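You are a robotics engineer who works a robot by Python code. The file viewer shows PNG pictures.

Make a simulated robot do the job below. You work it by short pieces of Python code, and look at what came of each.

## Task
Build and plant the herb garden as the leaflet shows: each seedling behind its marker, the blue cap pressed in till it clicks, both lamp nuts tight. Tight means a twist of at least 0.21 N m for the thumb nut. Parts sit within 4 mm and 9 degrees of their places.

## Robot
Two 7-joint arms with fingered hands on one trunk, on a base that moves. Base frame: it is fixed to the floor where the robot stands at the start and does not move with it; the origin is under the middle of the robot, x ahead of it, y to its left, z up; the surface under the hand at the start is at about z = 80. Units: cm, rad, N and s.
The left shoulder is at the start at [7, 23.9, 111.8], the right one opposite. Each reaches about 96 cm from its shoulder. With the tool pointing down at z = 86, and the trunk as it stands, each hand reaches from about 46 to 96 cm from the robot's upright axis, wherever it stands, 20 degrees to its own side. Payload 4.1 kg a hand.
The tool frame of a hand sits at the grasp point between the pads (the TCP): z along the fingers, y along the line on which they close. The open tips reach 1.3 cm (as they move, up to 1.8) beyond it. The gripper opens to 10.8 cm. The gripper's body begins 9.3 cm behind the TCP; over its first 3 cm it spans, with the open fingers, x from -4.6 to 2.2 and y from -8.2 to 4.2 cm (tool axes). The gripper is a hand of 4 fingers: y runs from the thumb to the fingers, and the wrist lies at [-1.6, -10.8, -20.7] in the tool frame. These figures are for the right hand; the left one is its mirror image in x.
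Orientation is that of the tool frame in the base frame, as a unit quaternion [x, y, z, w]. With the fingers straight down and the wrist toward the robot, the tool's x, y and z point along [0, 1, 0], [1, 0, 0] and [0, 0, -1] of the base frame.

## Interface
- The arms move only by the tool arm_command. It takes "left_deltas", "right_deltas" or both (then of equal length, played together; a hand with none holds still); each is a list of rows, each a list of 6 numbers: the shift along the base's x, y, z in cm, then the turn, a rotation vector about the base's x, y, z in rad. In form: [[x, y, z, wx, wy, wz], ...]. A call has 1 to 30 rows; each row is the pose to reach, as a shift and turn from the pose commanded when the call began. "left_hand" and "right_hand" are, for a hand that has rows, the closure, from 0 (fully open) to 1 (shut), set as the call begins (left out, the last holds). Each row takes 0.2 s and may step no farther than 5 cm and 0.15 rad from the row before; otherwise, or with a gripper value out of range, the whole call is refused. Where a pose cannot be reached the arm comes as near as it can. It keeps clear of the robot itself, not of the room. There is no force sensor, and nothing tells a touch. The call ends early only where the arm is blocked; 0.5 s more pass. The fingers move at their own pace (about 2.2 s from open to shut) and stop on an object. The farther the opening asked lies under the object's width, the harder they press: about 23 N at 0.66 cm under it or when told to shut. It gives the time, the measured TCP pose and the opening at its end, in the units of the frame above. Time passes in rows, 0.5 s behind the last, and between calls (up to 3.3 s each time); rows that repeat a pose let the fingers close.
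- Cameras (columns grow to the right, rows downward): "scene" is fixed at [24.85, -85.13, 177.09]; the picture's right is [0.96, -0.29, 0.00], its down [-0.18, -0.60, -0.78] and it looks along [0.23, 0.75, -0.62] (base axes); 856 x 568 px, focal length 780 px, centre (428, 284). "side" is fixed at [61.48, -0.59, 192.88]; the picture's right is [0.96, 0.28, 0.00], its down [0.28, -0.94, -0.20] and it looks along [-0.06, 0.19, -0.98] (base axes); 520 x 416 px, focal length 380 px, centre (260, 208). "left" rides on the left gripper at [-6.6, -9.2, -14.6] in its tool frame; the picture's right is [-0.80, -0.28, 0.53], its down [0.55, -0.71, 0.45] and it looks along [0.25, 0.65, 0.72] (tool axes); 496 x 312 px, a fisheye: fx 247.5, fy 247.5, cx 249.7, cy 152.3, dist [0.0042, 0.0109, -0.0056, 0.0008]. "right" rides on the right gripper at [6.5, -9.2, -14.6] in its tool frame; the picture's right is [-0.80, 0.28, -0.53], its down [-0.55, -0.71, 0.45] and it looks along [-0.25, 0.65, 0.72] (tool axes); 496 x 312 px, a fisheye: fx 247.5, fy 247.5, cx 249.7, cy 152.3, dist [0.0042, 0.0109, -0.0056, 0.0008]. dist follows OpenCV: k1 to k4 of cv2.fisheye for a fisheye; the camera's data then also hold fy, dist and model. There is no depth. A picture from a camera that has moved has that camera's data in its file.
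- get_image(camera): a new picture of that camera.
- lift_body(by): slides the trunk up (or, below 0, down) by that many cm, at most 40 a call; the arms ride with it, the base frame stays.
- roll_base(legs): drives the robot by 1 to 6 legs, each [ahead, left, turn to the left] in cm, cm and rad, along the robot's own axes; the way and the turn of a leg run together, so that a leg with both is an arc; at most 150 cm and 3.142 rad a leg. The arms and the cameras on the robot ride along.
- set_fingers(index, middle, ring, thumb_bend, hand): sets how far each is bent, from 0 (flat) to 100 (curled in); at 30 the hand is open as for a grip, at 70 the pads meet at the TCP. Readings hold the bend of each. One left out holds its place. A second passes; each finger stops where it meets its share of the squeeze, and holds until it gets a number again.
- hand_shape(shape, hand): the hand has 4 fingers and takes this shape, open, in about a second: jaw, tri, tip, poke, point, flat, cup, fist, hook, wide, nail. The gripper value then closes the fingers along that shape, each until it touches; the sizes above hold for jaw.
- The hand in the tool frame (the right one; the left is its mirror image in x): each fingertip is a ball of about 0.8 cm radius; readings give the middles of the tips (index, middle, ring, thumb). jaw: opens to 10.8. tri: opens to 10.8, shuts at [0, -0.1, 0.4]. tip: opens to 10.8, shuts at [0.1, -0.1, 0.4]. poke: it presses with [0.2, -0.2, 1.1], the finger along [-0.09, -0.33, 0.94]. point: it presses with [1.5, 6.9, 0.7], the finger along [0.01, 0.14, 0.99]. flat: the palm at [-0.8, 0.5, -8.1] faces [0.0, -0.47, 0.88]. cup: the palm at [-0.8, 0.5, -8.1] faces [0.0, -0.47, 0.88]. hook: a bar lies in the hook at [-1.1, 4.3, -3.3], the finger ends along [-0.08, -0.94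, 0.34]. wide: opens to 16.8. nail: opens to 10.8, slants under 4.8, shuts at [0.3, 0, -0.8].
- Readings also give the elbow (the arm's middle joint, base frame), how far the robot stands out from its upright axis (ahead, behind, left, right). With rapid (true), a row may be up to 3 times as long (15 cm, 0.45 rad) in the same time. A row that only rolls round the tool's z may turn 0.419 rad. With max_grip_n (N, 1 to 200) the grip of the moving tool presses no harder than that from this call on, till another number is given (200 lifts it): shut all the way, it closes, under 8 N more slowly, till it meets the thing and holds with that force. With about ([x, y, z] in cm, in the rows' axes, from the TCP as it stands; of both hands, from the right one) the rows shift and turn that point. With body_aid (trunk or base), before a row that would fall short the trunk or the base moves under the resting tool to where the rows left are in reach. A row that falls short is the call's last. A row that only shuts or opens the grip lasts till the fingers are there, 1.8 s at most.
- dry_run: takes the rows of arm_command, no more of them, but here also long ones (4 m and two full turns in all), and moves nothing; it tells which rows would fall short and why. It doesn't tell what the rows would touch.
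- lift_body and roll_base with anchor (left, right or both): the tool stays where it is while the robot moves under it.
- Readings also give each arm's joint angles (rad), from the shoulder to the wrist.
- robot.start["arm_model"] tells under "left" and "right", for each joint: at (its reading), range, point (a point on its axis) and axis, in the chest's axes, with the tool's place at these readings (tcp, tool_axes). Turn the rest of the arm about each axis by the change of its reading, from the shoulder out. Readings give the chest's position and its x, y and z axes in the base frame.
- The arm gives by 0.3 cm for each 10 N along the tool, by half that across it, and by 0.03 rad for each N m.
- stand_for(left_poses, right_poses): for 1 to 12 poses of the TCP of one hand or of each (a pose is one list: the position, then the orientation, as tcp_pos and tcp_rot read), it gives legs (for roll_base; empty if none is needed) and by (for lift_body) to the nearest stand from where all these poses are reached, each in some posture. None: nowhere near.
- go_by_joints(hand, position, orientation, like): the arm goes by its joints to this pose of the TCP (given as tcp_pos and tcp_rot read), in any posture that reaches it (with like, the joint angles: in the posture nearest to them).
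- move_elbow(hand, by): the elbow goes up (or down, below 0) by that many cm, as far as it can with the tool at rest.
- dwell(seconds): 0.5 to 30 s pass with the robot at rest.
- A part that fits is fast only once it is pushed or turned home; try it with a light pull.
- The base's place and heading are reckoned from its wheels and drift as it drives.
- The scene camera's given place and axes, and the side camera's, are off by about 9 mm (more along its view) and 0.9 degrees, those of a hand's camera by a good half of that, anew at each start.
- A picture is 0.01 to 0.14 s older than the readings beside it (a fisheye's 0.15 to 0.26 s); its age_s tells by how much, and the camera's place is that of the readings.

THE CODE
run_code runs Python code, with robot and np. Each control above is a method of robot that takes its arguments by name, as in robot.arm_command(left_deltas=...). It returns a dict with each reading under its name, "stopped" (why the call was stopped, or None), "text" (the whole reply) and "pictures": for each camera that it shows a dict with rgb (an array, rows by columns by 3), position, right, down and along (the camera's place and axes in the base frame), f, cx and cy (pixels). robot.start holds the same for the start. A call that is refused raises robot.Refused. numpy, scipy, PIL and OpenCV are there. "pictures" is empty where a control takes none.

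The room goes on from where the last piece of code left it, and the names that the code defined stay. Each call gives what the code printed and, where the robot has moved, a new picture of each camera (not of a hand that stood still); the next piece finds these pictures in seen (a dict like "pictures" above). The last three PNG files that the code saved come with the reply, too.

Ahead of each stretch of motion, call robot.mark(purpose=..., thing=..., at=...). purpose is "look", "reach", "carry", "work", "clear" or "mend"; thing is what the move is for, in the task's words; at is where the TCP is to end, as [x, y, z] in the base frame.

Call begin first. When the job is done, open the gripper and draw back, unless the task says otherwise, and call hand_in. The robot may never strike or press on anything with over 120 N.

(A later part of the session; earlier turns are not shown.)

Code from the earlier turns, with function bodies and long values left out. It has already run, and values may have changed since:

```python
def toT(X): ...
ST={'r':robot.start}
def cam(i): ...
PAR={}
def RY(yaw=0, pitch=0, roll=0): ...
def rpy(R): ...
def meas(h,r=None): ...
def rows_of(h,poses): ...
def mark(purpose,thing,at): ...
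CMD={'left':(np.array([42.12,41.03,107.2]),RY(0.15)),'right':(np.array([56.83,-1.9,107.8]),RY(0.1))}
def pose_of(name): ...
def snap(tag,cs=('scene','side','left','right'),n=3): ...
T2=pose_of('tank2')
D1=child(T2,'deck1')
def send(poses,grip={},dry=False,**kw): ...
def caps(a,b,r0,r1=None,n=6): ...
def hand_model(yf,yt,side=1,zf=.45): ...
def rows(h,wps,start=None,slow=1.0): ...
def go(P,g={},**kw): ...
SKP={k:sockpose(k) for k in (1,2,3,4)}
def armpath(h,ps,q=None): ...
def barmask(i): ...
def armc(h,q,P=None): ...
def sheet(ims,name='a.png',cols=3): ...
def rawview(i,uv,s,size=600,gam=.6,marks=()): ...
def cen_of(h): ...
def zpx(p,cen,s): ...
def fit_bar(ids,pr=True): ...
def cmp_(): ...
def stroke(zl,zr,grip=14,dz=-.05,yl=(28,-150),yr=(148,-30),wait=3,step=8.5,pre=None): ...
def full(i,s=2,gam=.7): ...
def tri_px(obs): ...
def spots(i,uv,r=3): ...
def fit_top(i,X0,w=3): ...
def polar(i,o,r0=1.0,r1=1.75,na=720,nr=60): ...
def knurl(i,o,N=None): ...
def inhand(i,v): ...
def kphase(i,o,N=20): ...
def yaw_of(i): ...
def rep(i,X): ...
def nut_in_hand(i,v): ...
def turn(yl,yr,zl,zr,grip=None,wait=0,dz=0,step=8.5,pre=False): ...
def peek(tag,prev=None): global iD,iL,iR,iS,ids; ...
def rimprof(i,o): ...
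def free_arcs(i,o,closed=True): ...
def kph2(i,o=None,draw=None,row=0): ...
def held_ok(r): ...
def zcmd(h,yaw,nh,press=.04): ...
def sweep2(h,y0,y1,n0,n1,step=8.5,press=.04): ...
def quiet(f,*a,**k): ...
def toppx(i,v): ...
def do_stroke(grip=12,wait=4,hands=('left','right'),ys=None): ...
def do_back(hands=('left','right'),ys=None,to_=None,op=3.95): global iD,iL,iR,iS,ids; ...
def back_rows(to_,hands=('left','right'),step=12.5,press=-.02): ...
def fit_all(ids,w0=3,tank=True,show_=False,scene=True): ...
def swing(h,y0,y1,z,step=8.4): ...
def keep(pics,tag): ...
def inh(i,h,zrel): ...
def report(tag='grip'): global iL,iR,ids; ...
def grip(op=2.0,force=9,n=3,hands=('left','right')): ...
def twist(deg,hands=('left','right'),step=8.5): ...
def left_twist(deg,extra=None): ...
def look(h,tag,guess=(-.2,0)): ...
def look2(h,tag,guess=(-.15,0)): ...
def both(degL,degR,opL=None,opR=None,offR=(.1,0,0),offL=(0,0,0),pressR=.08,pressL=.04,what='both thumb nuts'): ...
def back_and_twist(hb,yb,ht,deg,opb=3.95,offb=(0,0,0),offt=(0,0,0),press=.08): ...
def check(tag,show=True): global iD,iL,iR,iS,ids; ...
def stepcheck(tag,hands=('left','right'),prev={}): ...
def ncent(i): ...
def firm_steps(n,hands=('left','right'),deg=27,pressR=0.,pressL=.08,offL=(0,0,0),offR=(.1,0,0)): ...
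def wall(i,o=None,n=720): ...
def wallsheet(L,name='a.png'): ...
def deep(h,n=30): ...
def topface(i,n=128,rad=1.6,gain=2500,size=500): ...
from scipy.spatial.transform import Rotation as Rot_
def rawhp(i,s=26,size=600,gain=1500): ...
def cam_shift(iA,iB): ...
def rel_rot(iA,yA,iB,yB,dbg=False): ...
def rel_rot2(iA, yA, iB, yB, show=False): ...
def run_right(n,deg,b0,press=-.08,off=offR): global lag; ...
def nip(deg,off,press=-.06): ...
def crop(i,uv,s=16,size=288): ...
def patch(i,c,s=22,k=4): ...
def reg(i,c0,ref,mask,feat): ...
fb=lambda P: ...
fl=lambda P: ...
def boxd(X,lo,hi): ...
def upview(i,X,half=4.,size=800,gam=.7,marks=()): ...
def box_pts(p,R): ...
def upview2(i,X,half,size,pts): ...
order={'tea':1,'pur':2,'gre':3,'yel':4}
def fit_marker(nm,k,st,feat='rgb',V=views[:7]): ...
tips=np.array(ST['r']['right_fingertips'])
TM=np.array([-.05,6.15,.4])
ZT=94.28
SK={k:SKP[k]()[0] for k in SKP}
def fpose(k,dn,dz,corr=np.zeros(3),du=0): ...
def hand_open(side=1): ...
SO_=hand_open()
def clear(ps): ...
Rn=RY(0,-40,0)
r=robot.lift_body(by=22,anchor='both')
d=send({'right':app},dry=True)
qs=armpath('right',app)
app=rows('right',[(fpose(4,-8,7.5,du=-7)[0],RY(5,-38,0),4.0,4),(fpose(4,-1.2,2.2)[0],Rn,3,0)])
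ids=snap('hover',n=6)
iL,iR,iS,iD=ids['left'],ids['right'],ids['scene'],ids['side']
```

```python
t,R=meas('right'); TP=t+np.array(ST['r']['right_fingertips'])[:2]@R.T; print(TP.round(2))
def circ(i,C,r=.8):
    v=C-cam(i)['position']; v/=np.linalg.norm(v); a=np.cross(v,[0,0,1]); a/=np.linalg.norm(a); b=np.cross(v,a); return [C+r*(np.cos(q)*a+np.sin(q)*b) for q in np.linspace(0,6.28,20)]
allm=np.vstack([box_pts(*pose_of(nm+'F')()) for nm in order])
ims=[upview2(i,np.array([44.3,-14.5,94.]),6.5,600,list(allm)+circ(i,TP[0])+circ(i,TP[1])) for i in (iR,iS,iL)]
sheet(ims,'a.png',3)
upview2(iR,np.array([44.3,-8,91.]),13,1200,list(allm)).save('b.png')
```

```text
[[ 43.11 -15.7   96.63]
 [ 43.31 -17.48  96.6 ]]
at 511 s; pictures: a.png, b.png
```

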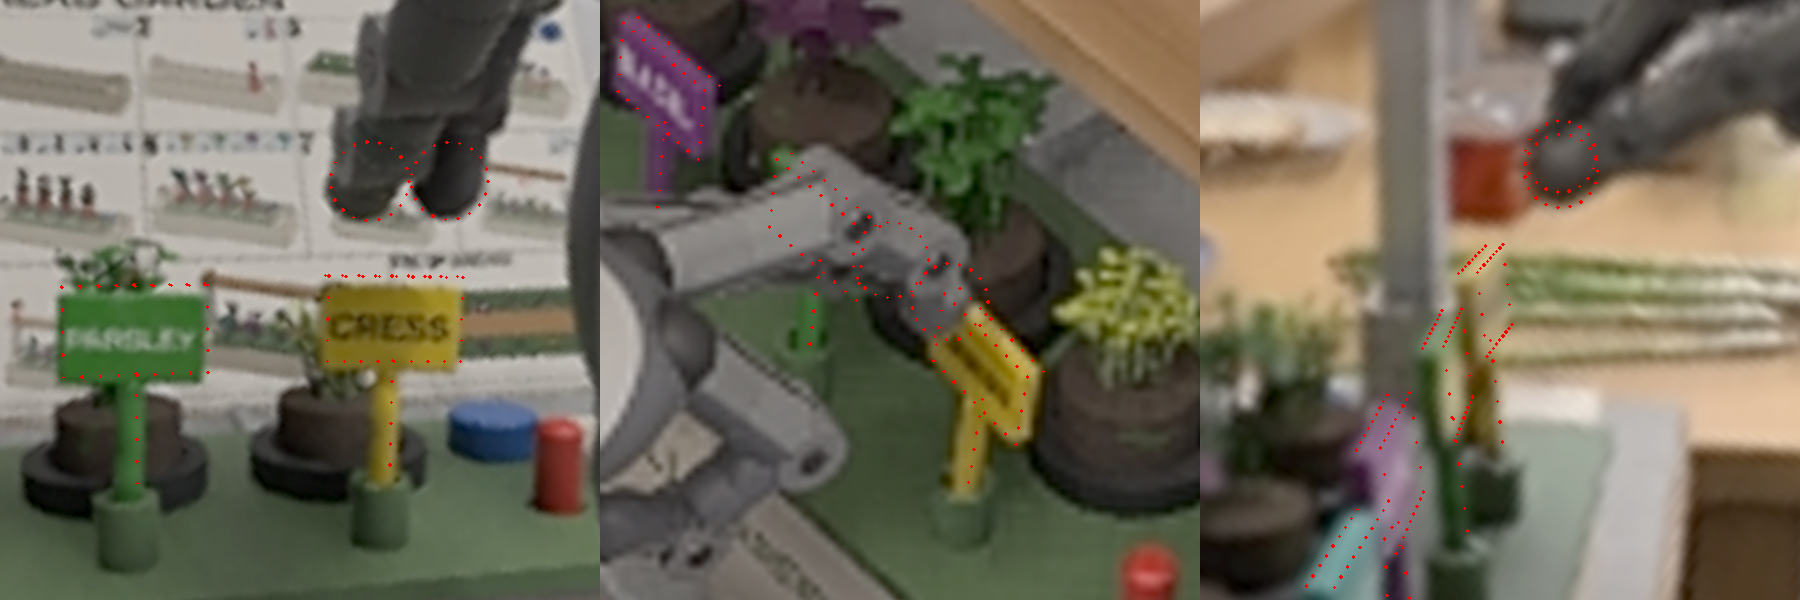

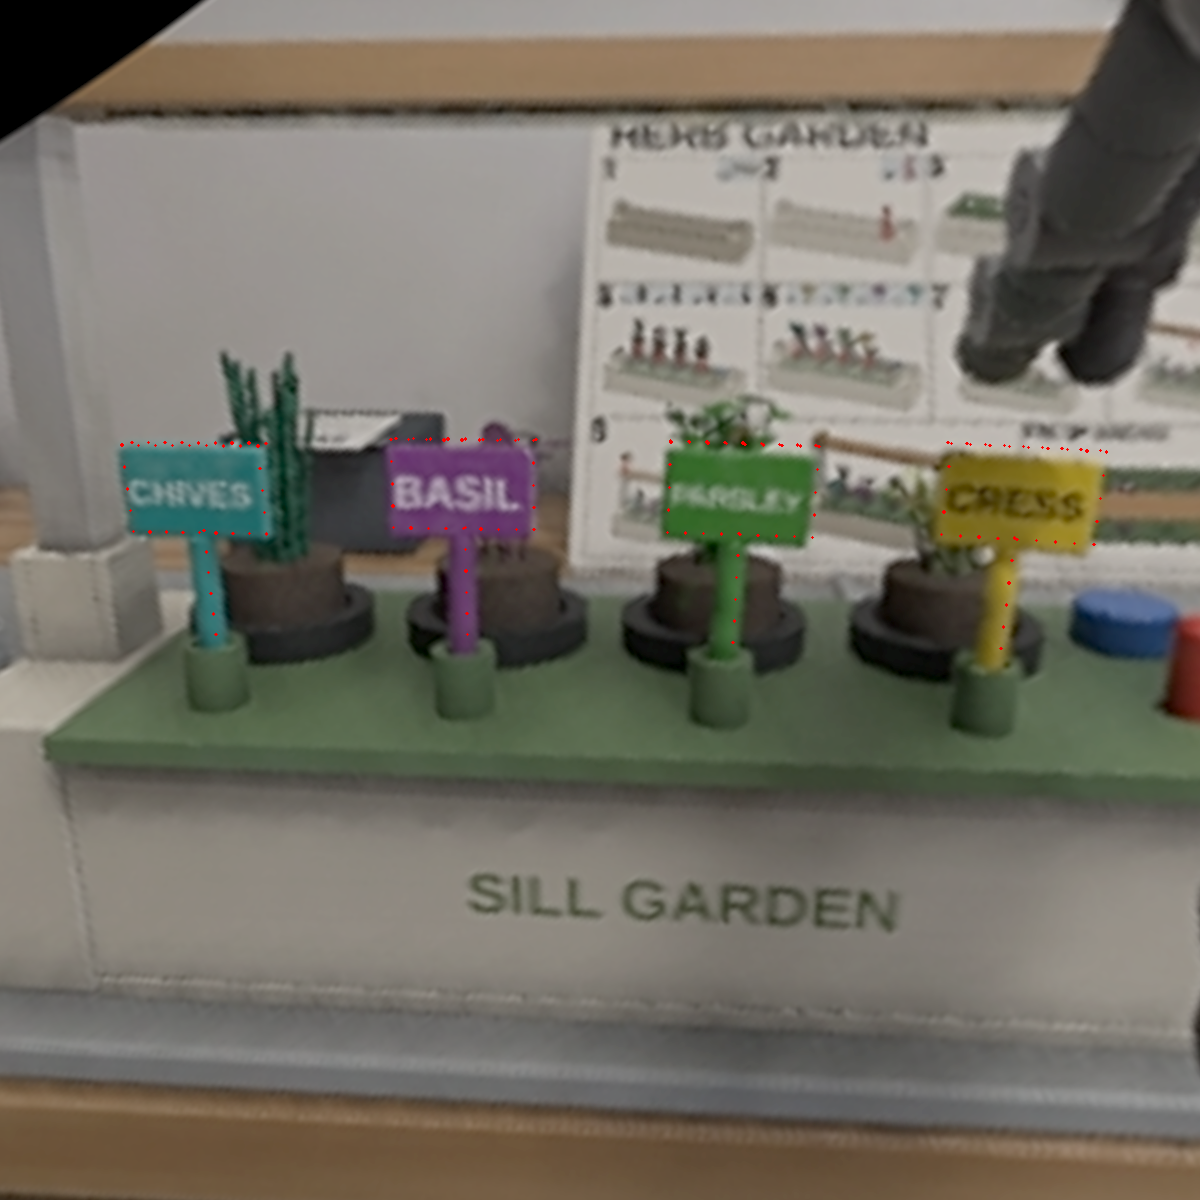

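```python
TM=np.array([-.03,3.3,.42]); ZT=94.2; CORR=np.array([.15+.17,0,-.18])
p0=CMD['right'][0]; p1=fpose(4,1.9,1.6,CORR,du=-.1)[0]; print(p0.round(2),p1.round(2))
fr=np.array([.03,.12,.27,.45,.63,.8,.93,1.])
ps=[(p0+(p1-p0)*a,Rn) for a in fr]
S5=hand_model(3.3,-3.3,1); SO_keep=SO_; print(clear(ps[:4]).T); SO_=S5; print(clear(ps+[fpose(4,1.9,.15,np.array([.15,0,0]))]).T)
mark('mend','leaning markers',p1); go({'right':ps},{'right':1-5/10.8})
ids=snap('hover2',n=6); iL,iR,iS,iD=ids['left'],ids['right'],ids['scene'],ids['side']
t,R=meas('right'); print(ST['r']['right_fingertips']); TP=t+np.array(ST['r']['right_fingertips'])[:2]@R.T; print(TP.round(2))
sheet([upview2(i,np.array([45,-15.5,95.]),6.5,600,list(allm)+circ(i,TP[0])+circ(i,TP[1])) for i in (iR,iS,iL)],'a.png',3)
```

```text
[ 38.37 -16.56  92.83] [ 43.96 -16.68  93.82]
[[3.  2.7 2.1 1.3]
 [5.8 5.9 6.  5.2]
 [1.4 1.4 1.5 1.8]
 [6.7 6.4 6.1 5.9]
 [9.2 8.9 8.5 8.1]]
[[5.8 5.4 4.7 3.9 3.  2.3 1.8 1.4 2.6]
 [4.1 4.1 4.1 3.2 2.2 1.5 1.  0.8 0.2]
 [2.  1.5 0.7 0.  0.1 0.3 0.8 1.1 0.5]
 [7.8 7.5 7.  6.5 6.2 5.8 5.2 5.  5.2]
 [9.4 9.3 9.1 9.  8.9 9.  9.1 9.2 7.9]]
8 rows
right at [ 43.97 -16.75  93.97] rpy [  0.28 -40.06  -0.2 ] err [ 0.   -0.07  0.15] [ 0.21 -0.06 -0.02] open 4.99 bend [51.0, 52.0, 95.0, 51.0] t 512.8
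hover2 {'scene': 546, 'side': 547, 'left': 548, 'right': 549}
[[0.91, 3.26, 0.51], [-0.9, 3.11, 0.42], [-2.74, -0.83, -6.08], [-0.34, -3.28, 0.29]]
[[ 46.79 -15.85  95.68]
 [ 46.62 -17.66  95.65]]
at 513 s; pictures: scene, right, side, a.png
```

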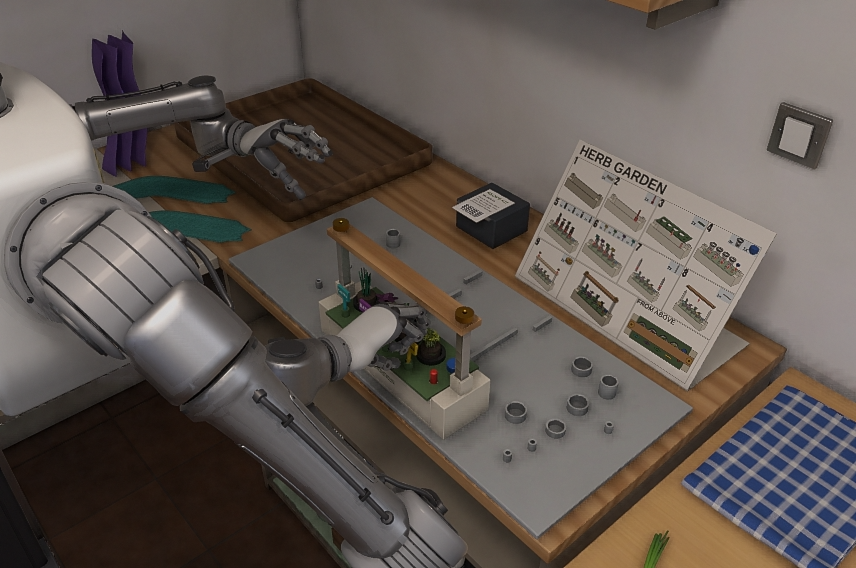

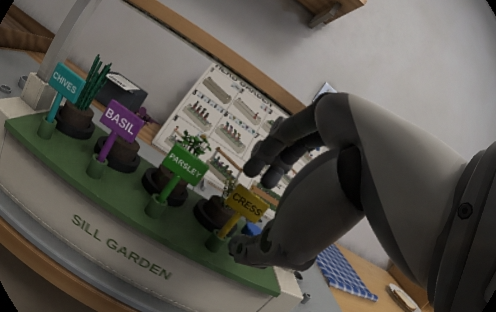

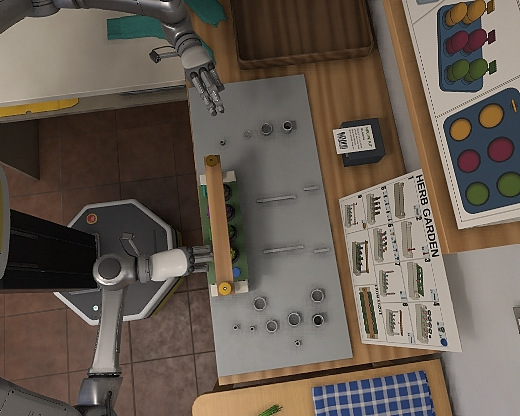

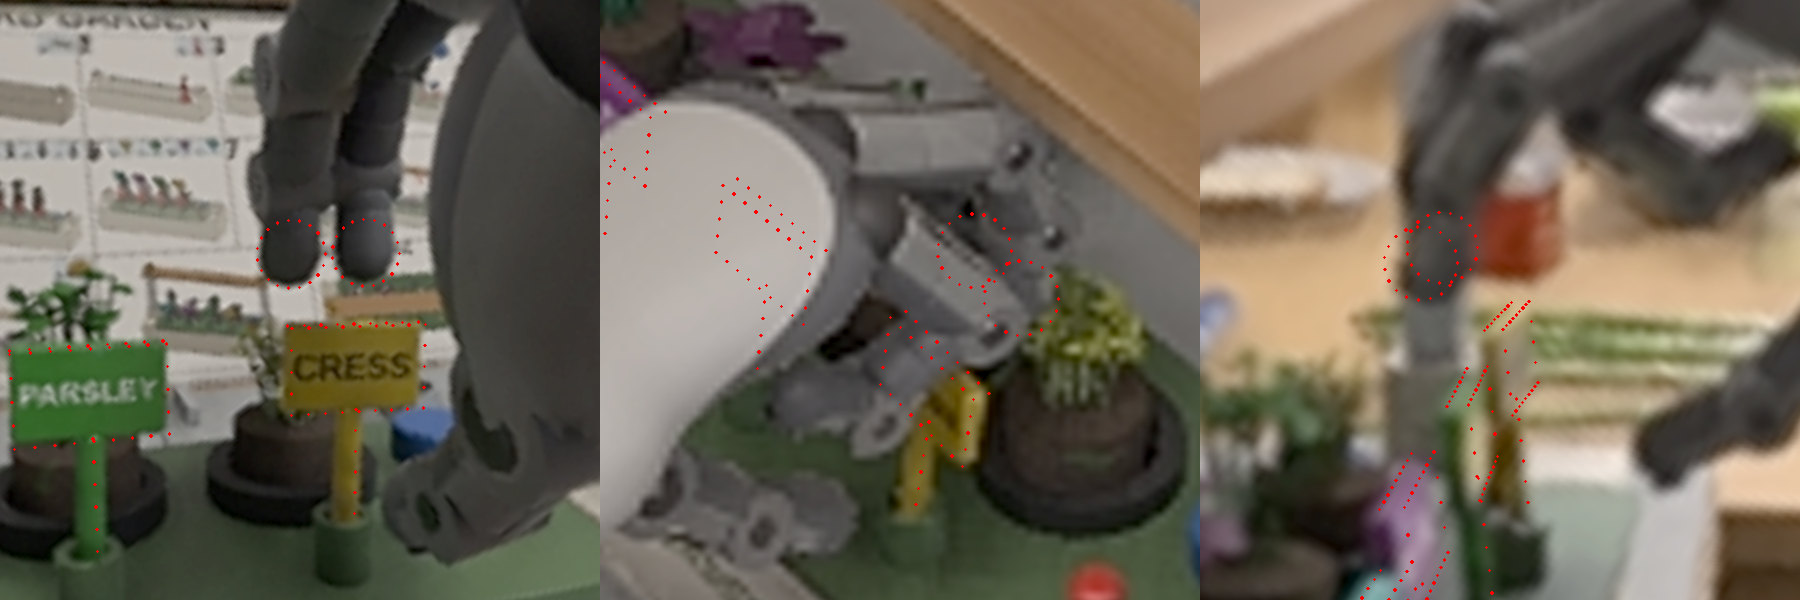

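```python
H4=CMD['right'][0].copy()
def nudge_rows(Hk,nxt=None,pull=1.05):
    o=[[-.08,0,-.7],[-.15,0,-1.25],[-.5,0,-1.27],[-.82,0,-1.27],[-pull,0,-1.27],[-pull+.15,0,-1.1],[-.55,0,-.3]]
    ps=[(Hk+np.array(a),Rn) for a in o]
    if nxt is not None:
        a0=Hk+[-.2,0,0]; ps+=[(a0+(nxt-a0)*s,Rn) for s in (.15,.5,.85,1)]
    return ps
HK={k:H4+(SK[k]-SK[4])*[1,1,0]+[0,du,0] for k,du in ((4,0),(3,.05),(2,.15))}
mark('mend','cress marker',HK[4]+[-1.05,0,-1.27]); go({'right':nudge_rows(HK[4],HK[3])})
ids=snap('nudge1',n=6); iL,iR,iS,iD=ids['left'],ids['right'],ids['scene'],ids['side']
t,R=meas('right'); TP=t+np.array(ST['r']['right_fingertips'])[:2]@R.T; print(TP.round(2))
sheet([upview2(i,np.array([45,-14,93.]),6.5,600,list(allm)+circ(i,TP[0])+circ(i,TP[1])) for i in (iR,iS,iL)]+[upview(i,np.array([45,-14,93.]),6.5,600) for i in (542,iS,iL)],'a.png',3)
```

```text
11 rows
right at [ 43.91 -10.79  93.81] rpy [  0.25 -40.03  -0.12] err [-0.1   0.04 -0.01] [ 0.19 -0.03  0.04] open 5.0 bend [51.0, 51.0, 95.0, 51.0] t 515.4
nudge1 {'scene': 550, 'side': 551, 'left': 552, 'right': 553}
[[ 46.73  -9.89  95.52]
 [ 46.62 -11.66  95.64]]
at 515 s; pictures: scene, right, side, a.png
```

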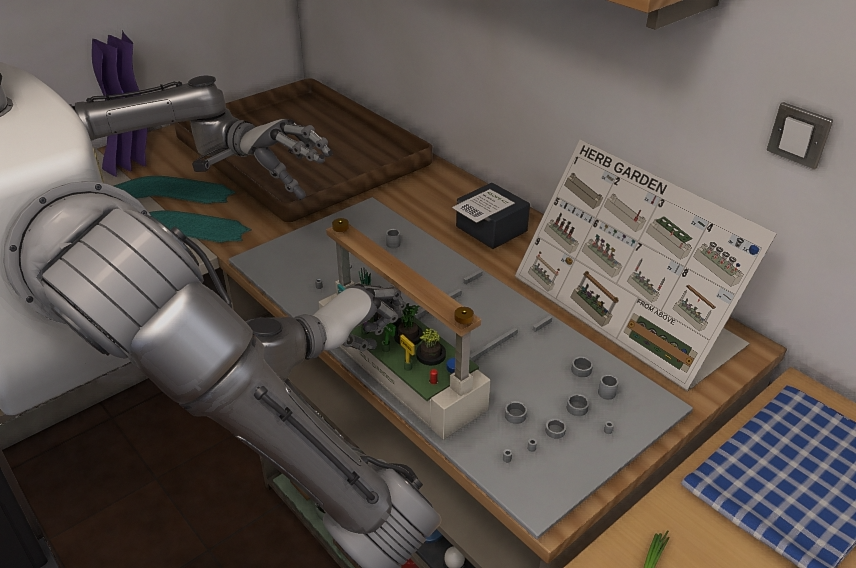

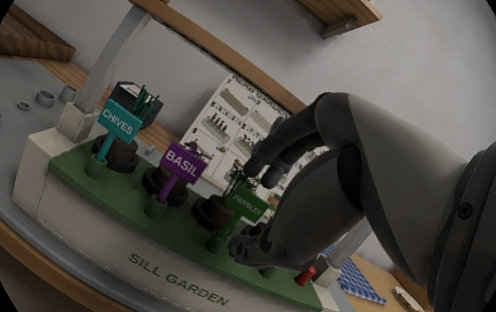

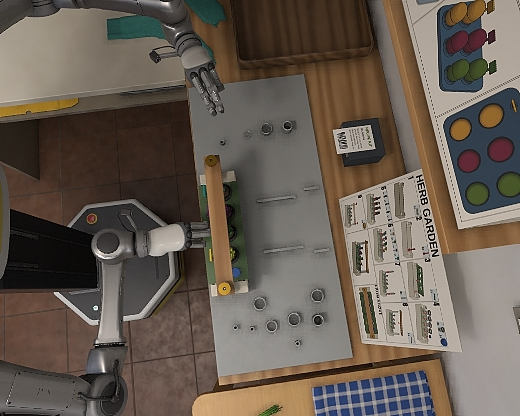

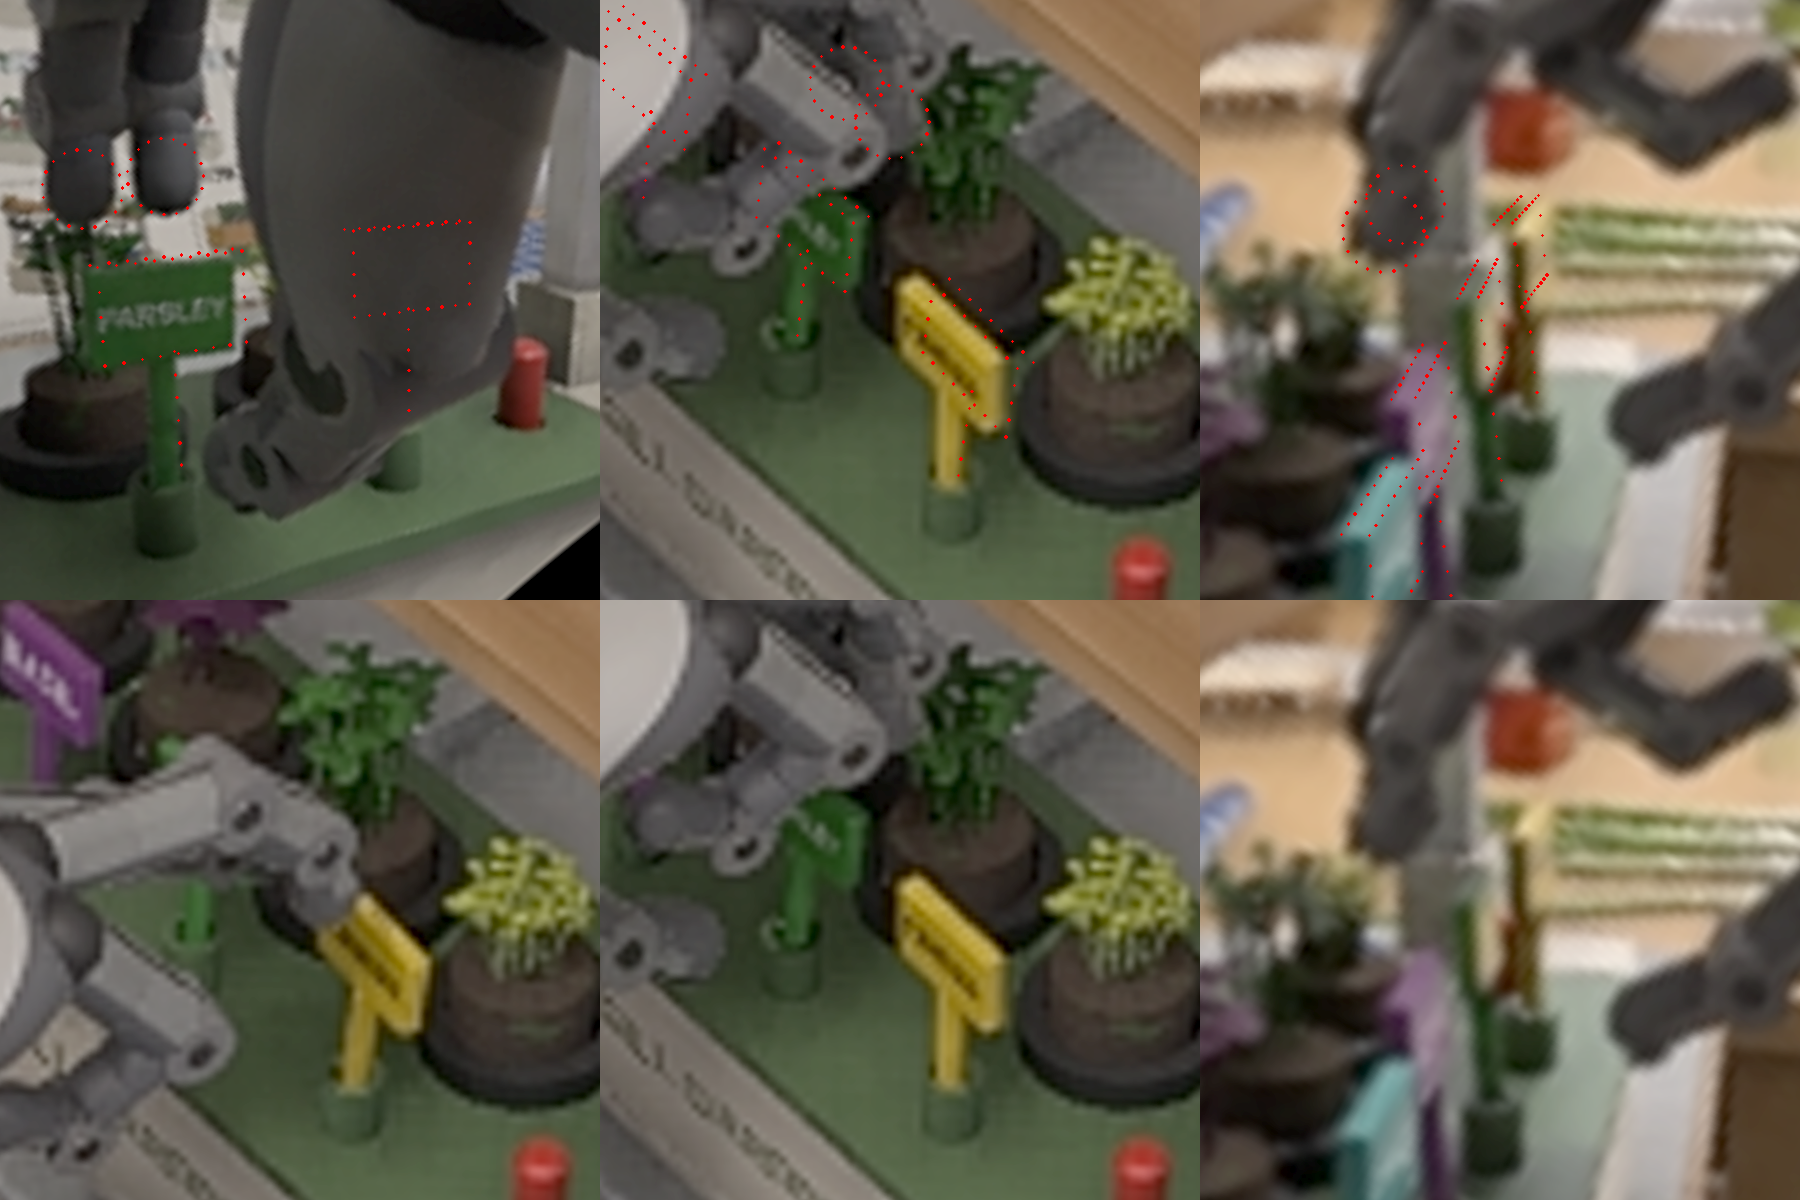

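```python
ps=nudge_rows(HK[3],HK[2])+nudge_rows(HK[2])+[(HK[2]+[-.8,0,.2],Rn)]
mark('mend','parsley and basil markers',HK[2]+[-1.05,0,-1.27]); go({'right':ps})
ids=snap('nudge2',n=8); iL,iR,iS,iD=ids['left'],ids['right'],ids['scene'],ids['side']
sheet([upview2(i,np.array([45,-8,92.]),8,600,list(allm)) for i in (iR,iS,iL)]+[upview(i,np.array([45,-8,92.]),8,600) for i in (540,iS,iL)],'a.png',3)
```

```text
19 rows
right at [43.09 -4.88 94.19] rpy [  0.25 -40.03  -0.12] err [-0.16  0.05  0.17] [ 0.19 -0.03  0.04] open 4.97 bend [51.0, 51.0, 95.0, 51.0] t 519.7
nudge2 {'scene': 554, 'side': 555, 'left': 556, 'right': 557}
at 520 s; pictures: scene, right, side, a.png
```

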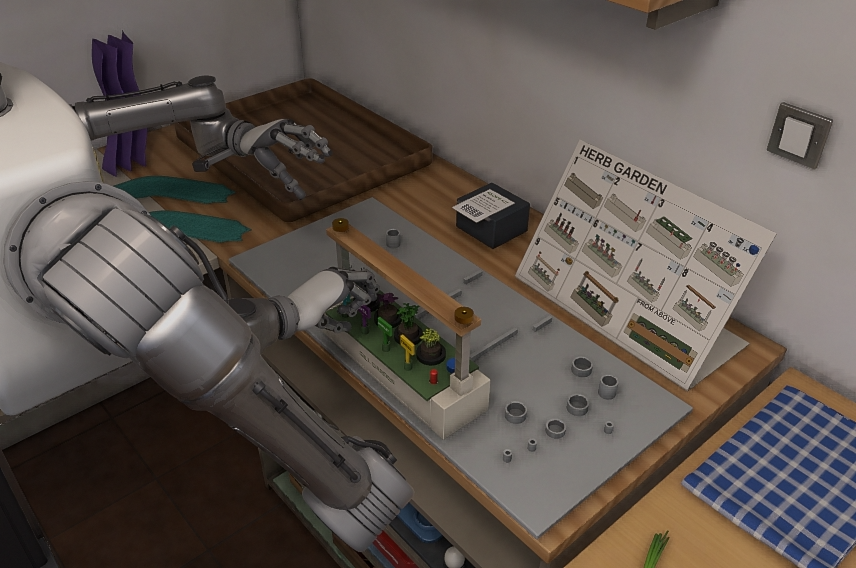

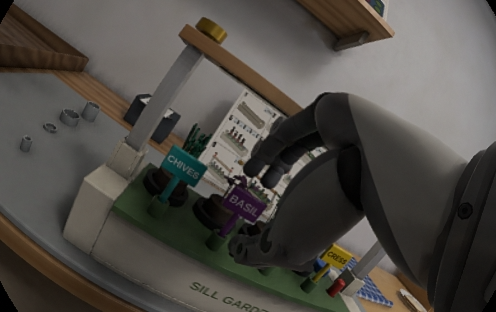

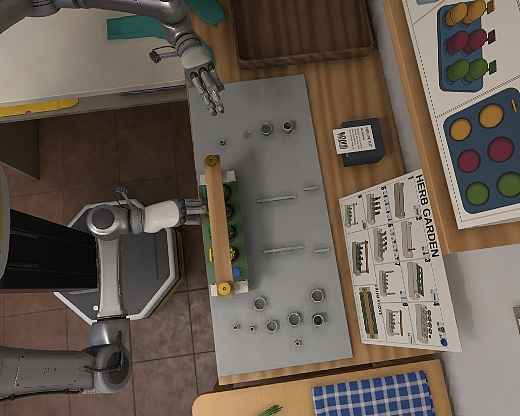

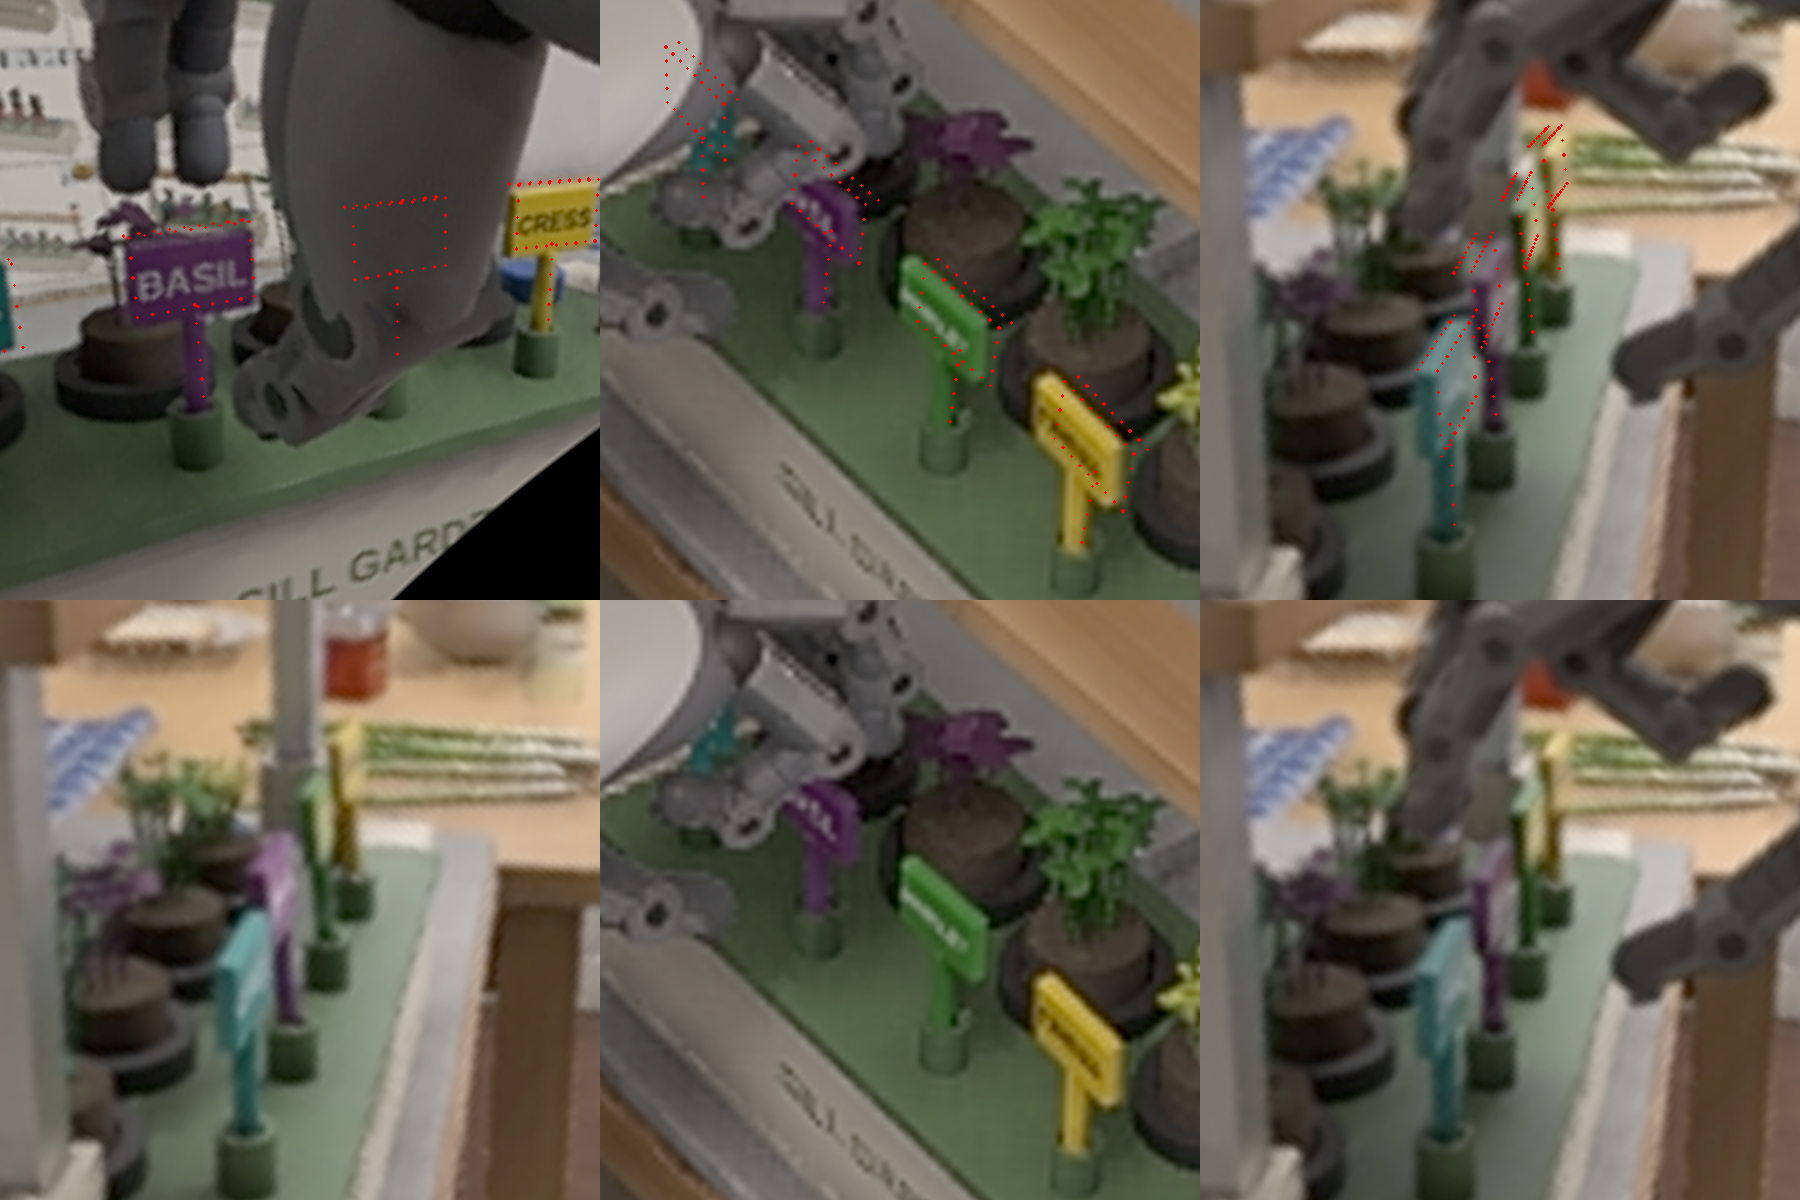

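```python
p0=CMD['right'][0]
ps=rows('right',[(p0+[-4,0,.4],Rn,2.2,1.5),(np.array([29.5,-4.5,93.5]),RY(0,-34,0),3,0)]); print(len(ps))
d=send({'right':ps},dry=True); print(d['text'][:200]); print(np.round(armpath('right',ps)[-1],2))
print(clear(ps).T); SO_=SO_keep; print(clear(ps).T)
if 'every row is in reach' in d['text']:
    mark('clear','herb garden',ps[-1][0]); go({'right':ps},{'right':0})
    ids=snap('end',n=12); iL,iR,iS,iD=ids['left'],ids['right'],ids['scene'],ids['side']
    sheet([upview(i,np.array([47,-10,92.]),21,900) for i in (iR,iS,iL,iD)],'a.png',2)
```

```text
8
every row is in reach
right fingertips at the last pose, as now bent (base frame): [[31.1, 9.9, 95.2], [31.8, 8.1, 95.2], [26.1, 3.8, 98.2], [26.5, 6.6, 91.6]]
[ 0.24  0.31 -1.62  1.99 -1.03 -1.73  1.53]
[[ 2.1  3.2  4.4  6.   8.3 10.8 12.5 13.1]
 [ 2.   3.5  5.3  5.7  6.7  8.5  9.8 10.4]
 [ 0.7  0.9  2.1  3.6  5.9  8.4 10.1 10.7]
 [16.2 16.8 17.6 18.5 19.9 21.3 22.3 22.7]
 [ 9.5  9.9 10.6 11.3 12.7 14.4 15.  15.3]]
[[-0.5  0.6  1.6  3.1  5.5  8.   9.7 10.4]
 [ 3.5  5.3  7.1  7.   7.1  8.   8.9  9.3]
 [ 3.2  2.7  2.8  3.   4.4  6.6  8.1  8.7]
 [16.2 16.8 17.6 18.2 19.  20.1 21.  21.4]
 [ 8.1  9.  10.  11.2 13.1 15.3 15.5 15.7]]
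8 rows
right at [29.48 -4.25 93.72] rpy [ -0.06 -34.13   0.1 ] err [-0.02  0.25  0.22] [-0.05 -0.13  0.07] open 10.81 bend [30.0, 30.0, 95.0, 30.0] t 521.8
end {'scene': 558, 'side': 559, 'left': 560, 'right': 561}
at 522 s; pictures: scene, right, side, a.png
```

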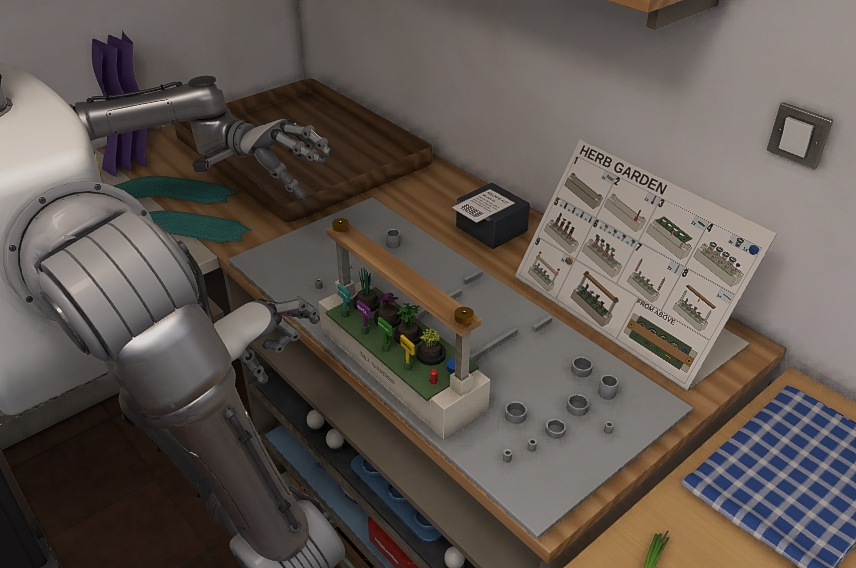

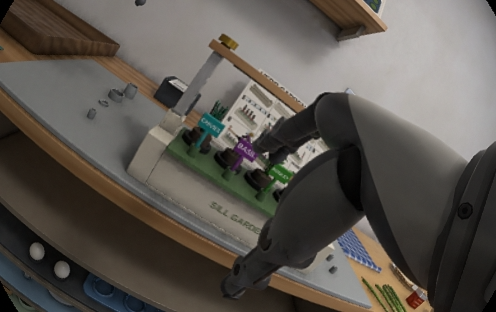

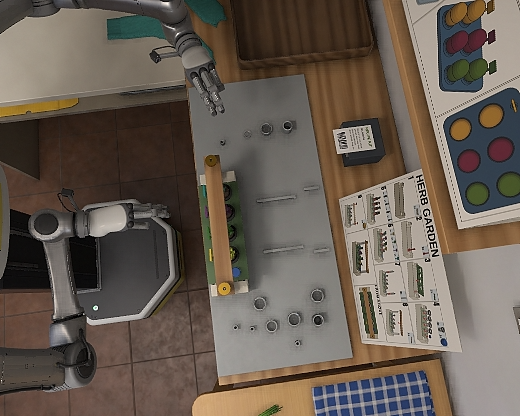

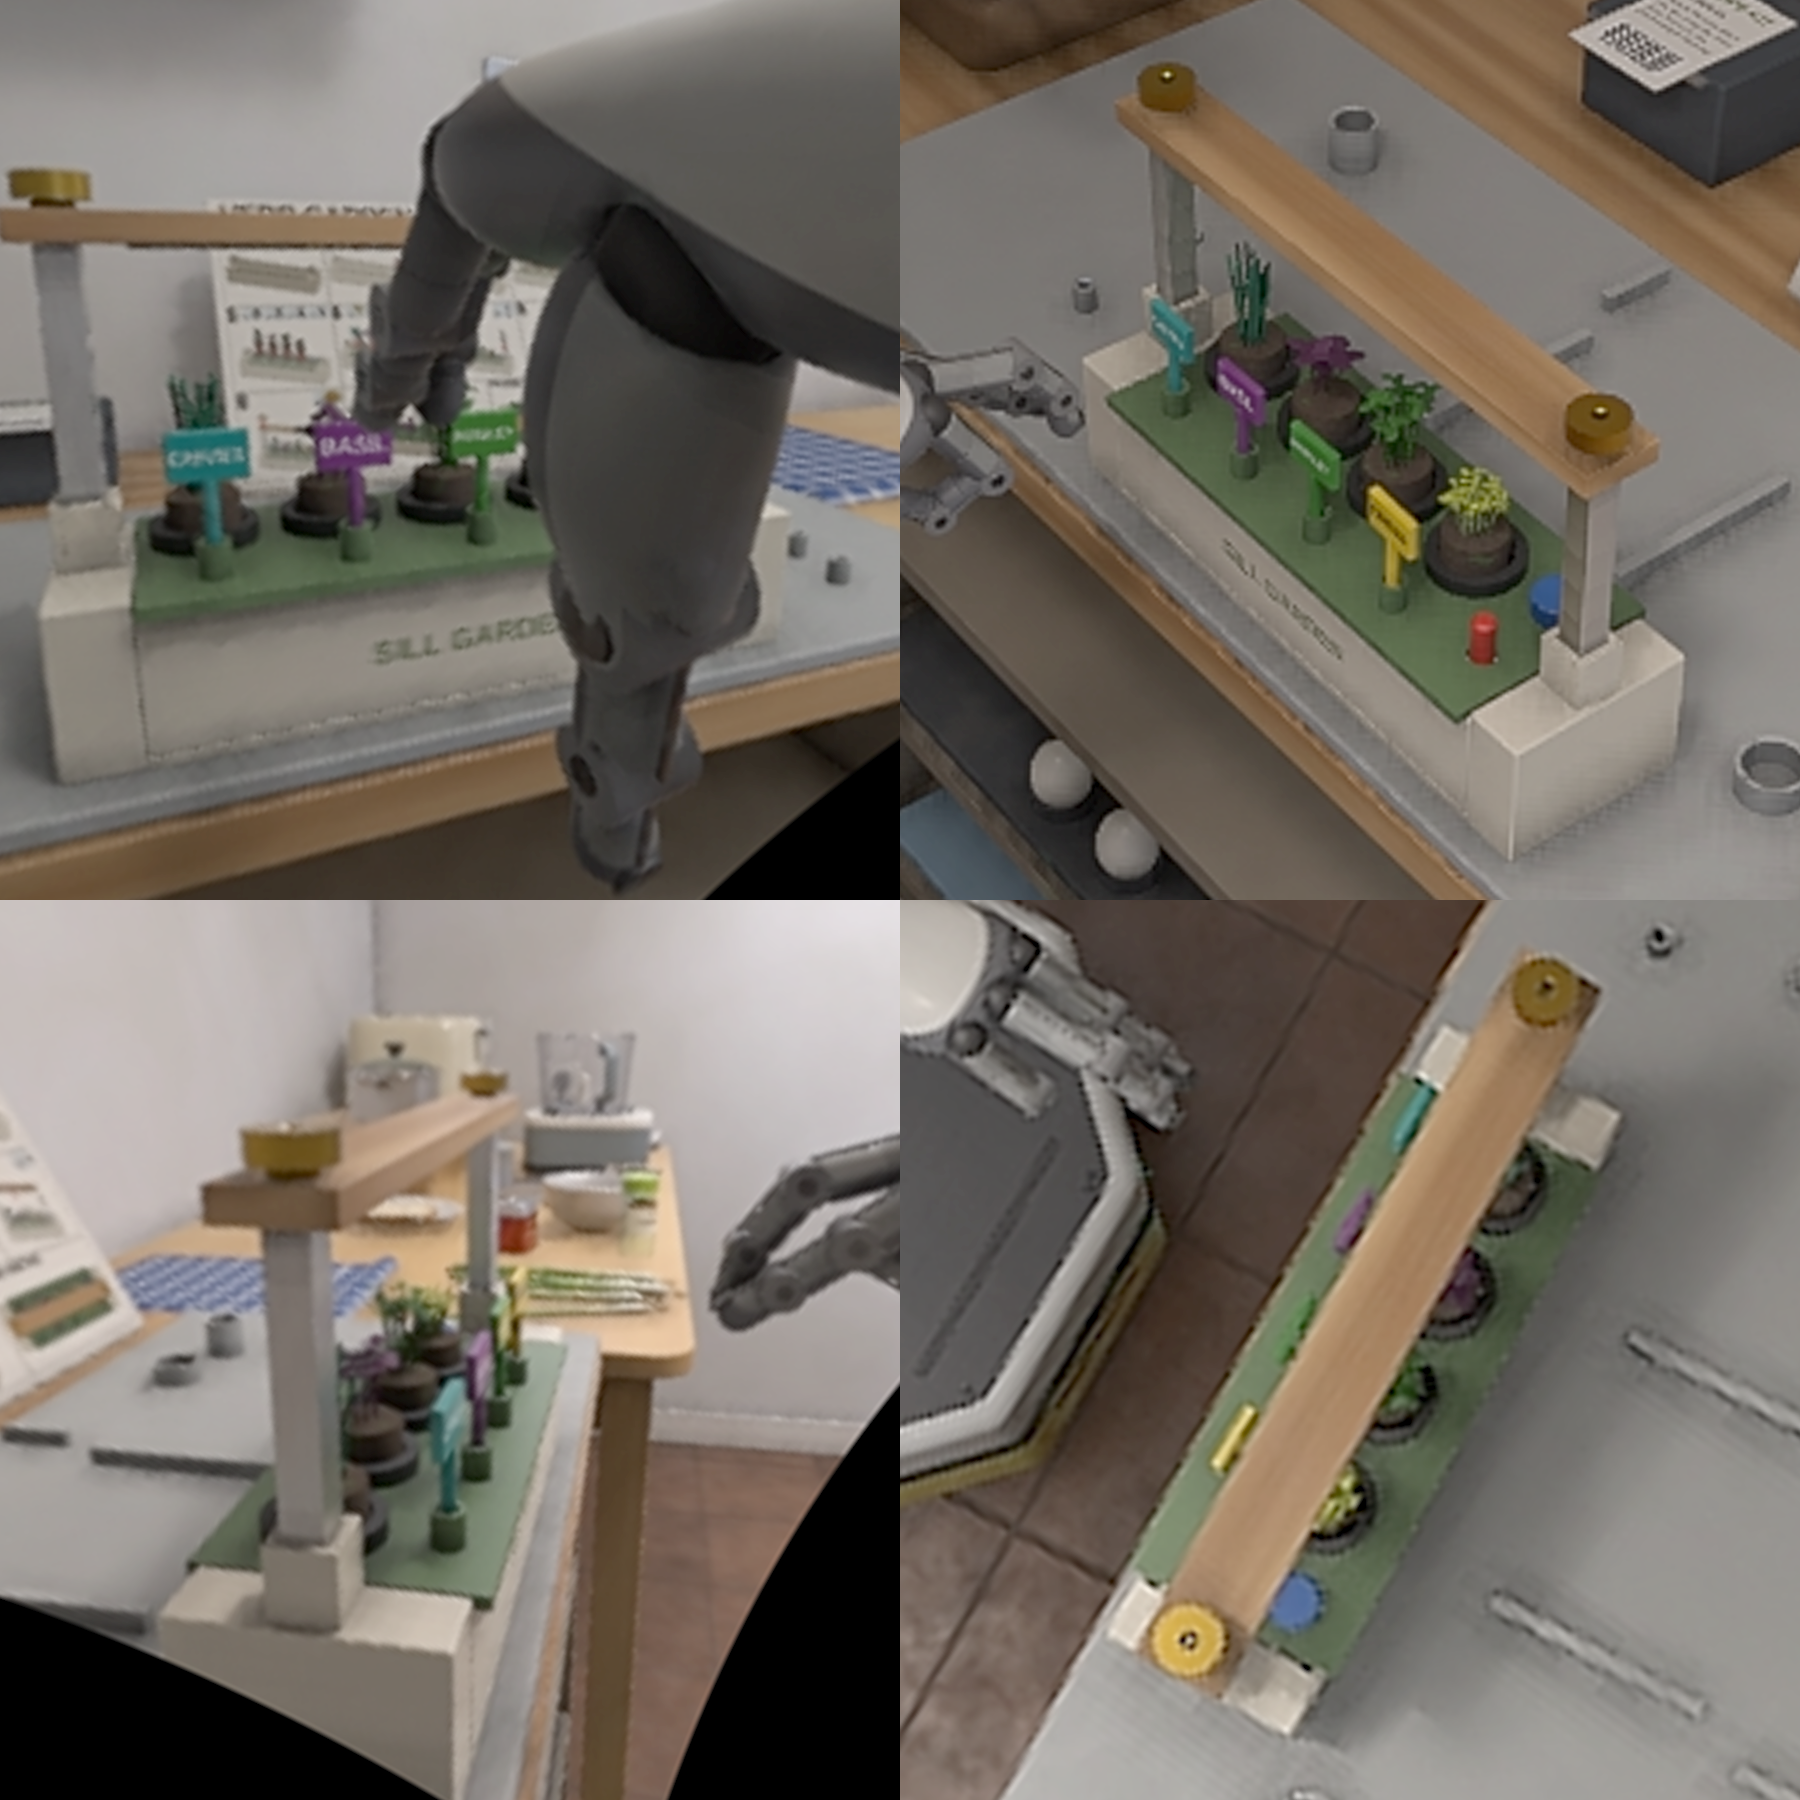

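```python
NW=fit_all(ids); tT,RT2=T2(); tD,RD=D1()
V=[iS,iD,iR,iL]; BM={i:(barmask(i) if i in(iD,) else None) for i in V}
ims=[]
for nm,k in order.items():
    out=[quiet(fit_marker,nm,k,np.radians(st),'chroma',V if nm in('tea','pur') else V[:3]) for st in ((0,0,0),(1,1,-3),(1,-1,3))]
    e,v=min(out,key=lambda o:o[0]); PAR[nm+'F']=v; p,R=pose_of(nm+'F')(); sp=SKP[k]()[0]; rel=RT2.T@R
    print('  ',nm,'rms %.2f'%e,'foot-socket',(p-sp).round(2),'lean n,u %.1f %.1f'%tuple(np.degrees(rel[:2,2])),'yaw %.1f'%np.degrees(Rot_.from_matrix(rel).as_rotvec()[2]),'total %.1f'%np.degrees(Rot_.from_matrix(rel).magnitude()),[round(np.degrees(o[1][5]),1) for o in out])
    ims+=[upview2(i,sp+[0,0,3],4,300,box_pts(p,R)) for i in V]
sheet(ims,'a.png',4)
capc=tD+RD@[2.19,-11.6,0]
sheet([upview(545,capc+[-1,0,1],4,500),upview(iS,capc+[-1,0,1],4,500),rawview(iS,(630,305),62,size=500,gam=.8)],'b.png',3)
```

```text
rms 0.83 tank [48.06 -9.98 81.14] [-0.01  0.   -0.08] bar rot [-0.28 -0.76 -0.35]
 holes [ 48.23   5.78 102.43] [ 48.04 -25.45 102.58] in tank frame [ 0.15 15.76 21.3 ] [  0.01 -15.46  21.44] tools [ 50.31  17.78 107.03] [29.62 -4.31 93.76]
  left nut rms 1.19 [ 48.19   5.82 102.77] - hole [-0.05  0.04  0.34] tilt [ 2.1  -4.18] in hand [  1.88  -6.11 -11.17]
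  right nut rms 0.73 [ 48.02 -25.45 102.92] - hole [-0.02 -0.01  0.34] tilt [-0.62 -0.59] in hand [ 20.4  -21.14  -2.69]
   tea rms 1.06 foot-socket [-0.09 -0.08  0.08] lean n,u 0.5 1.1 yaw -2.7 total 2.9 [np.float64(-2.8), np.float64(-2.8), np.float64(-2.8)]
   pur rms 0.97 foot-socket [-0.19 -0.11  0.07] lean n,u 1.2 1.7 yaw 0.4 total 2.2 [np.float64(0.3), np.float64(0.3), np.float64(0.3)]
   gre rms 0.86 foot-socket [-0.16  0.04  0.12] lean n,u 0.4 -0.3 yaw 1.4 total 1.5 [np.float64(1.3), np.float64(1.3), np.float64(1.3)]
   yel rms 0.61 foot-socket [-0.15  0.    0.16] lean n,u 1.2 1.3 yaw -2.2 total 2.8 [np.float64(-2.2), np.float64(-2.3), np.float64(-2.2)]
at 522 s; pictures: a.png, b.png
```

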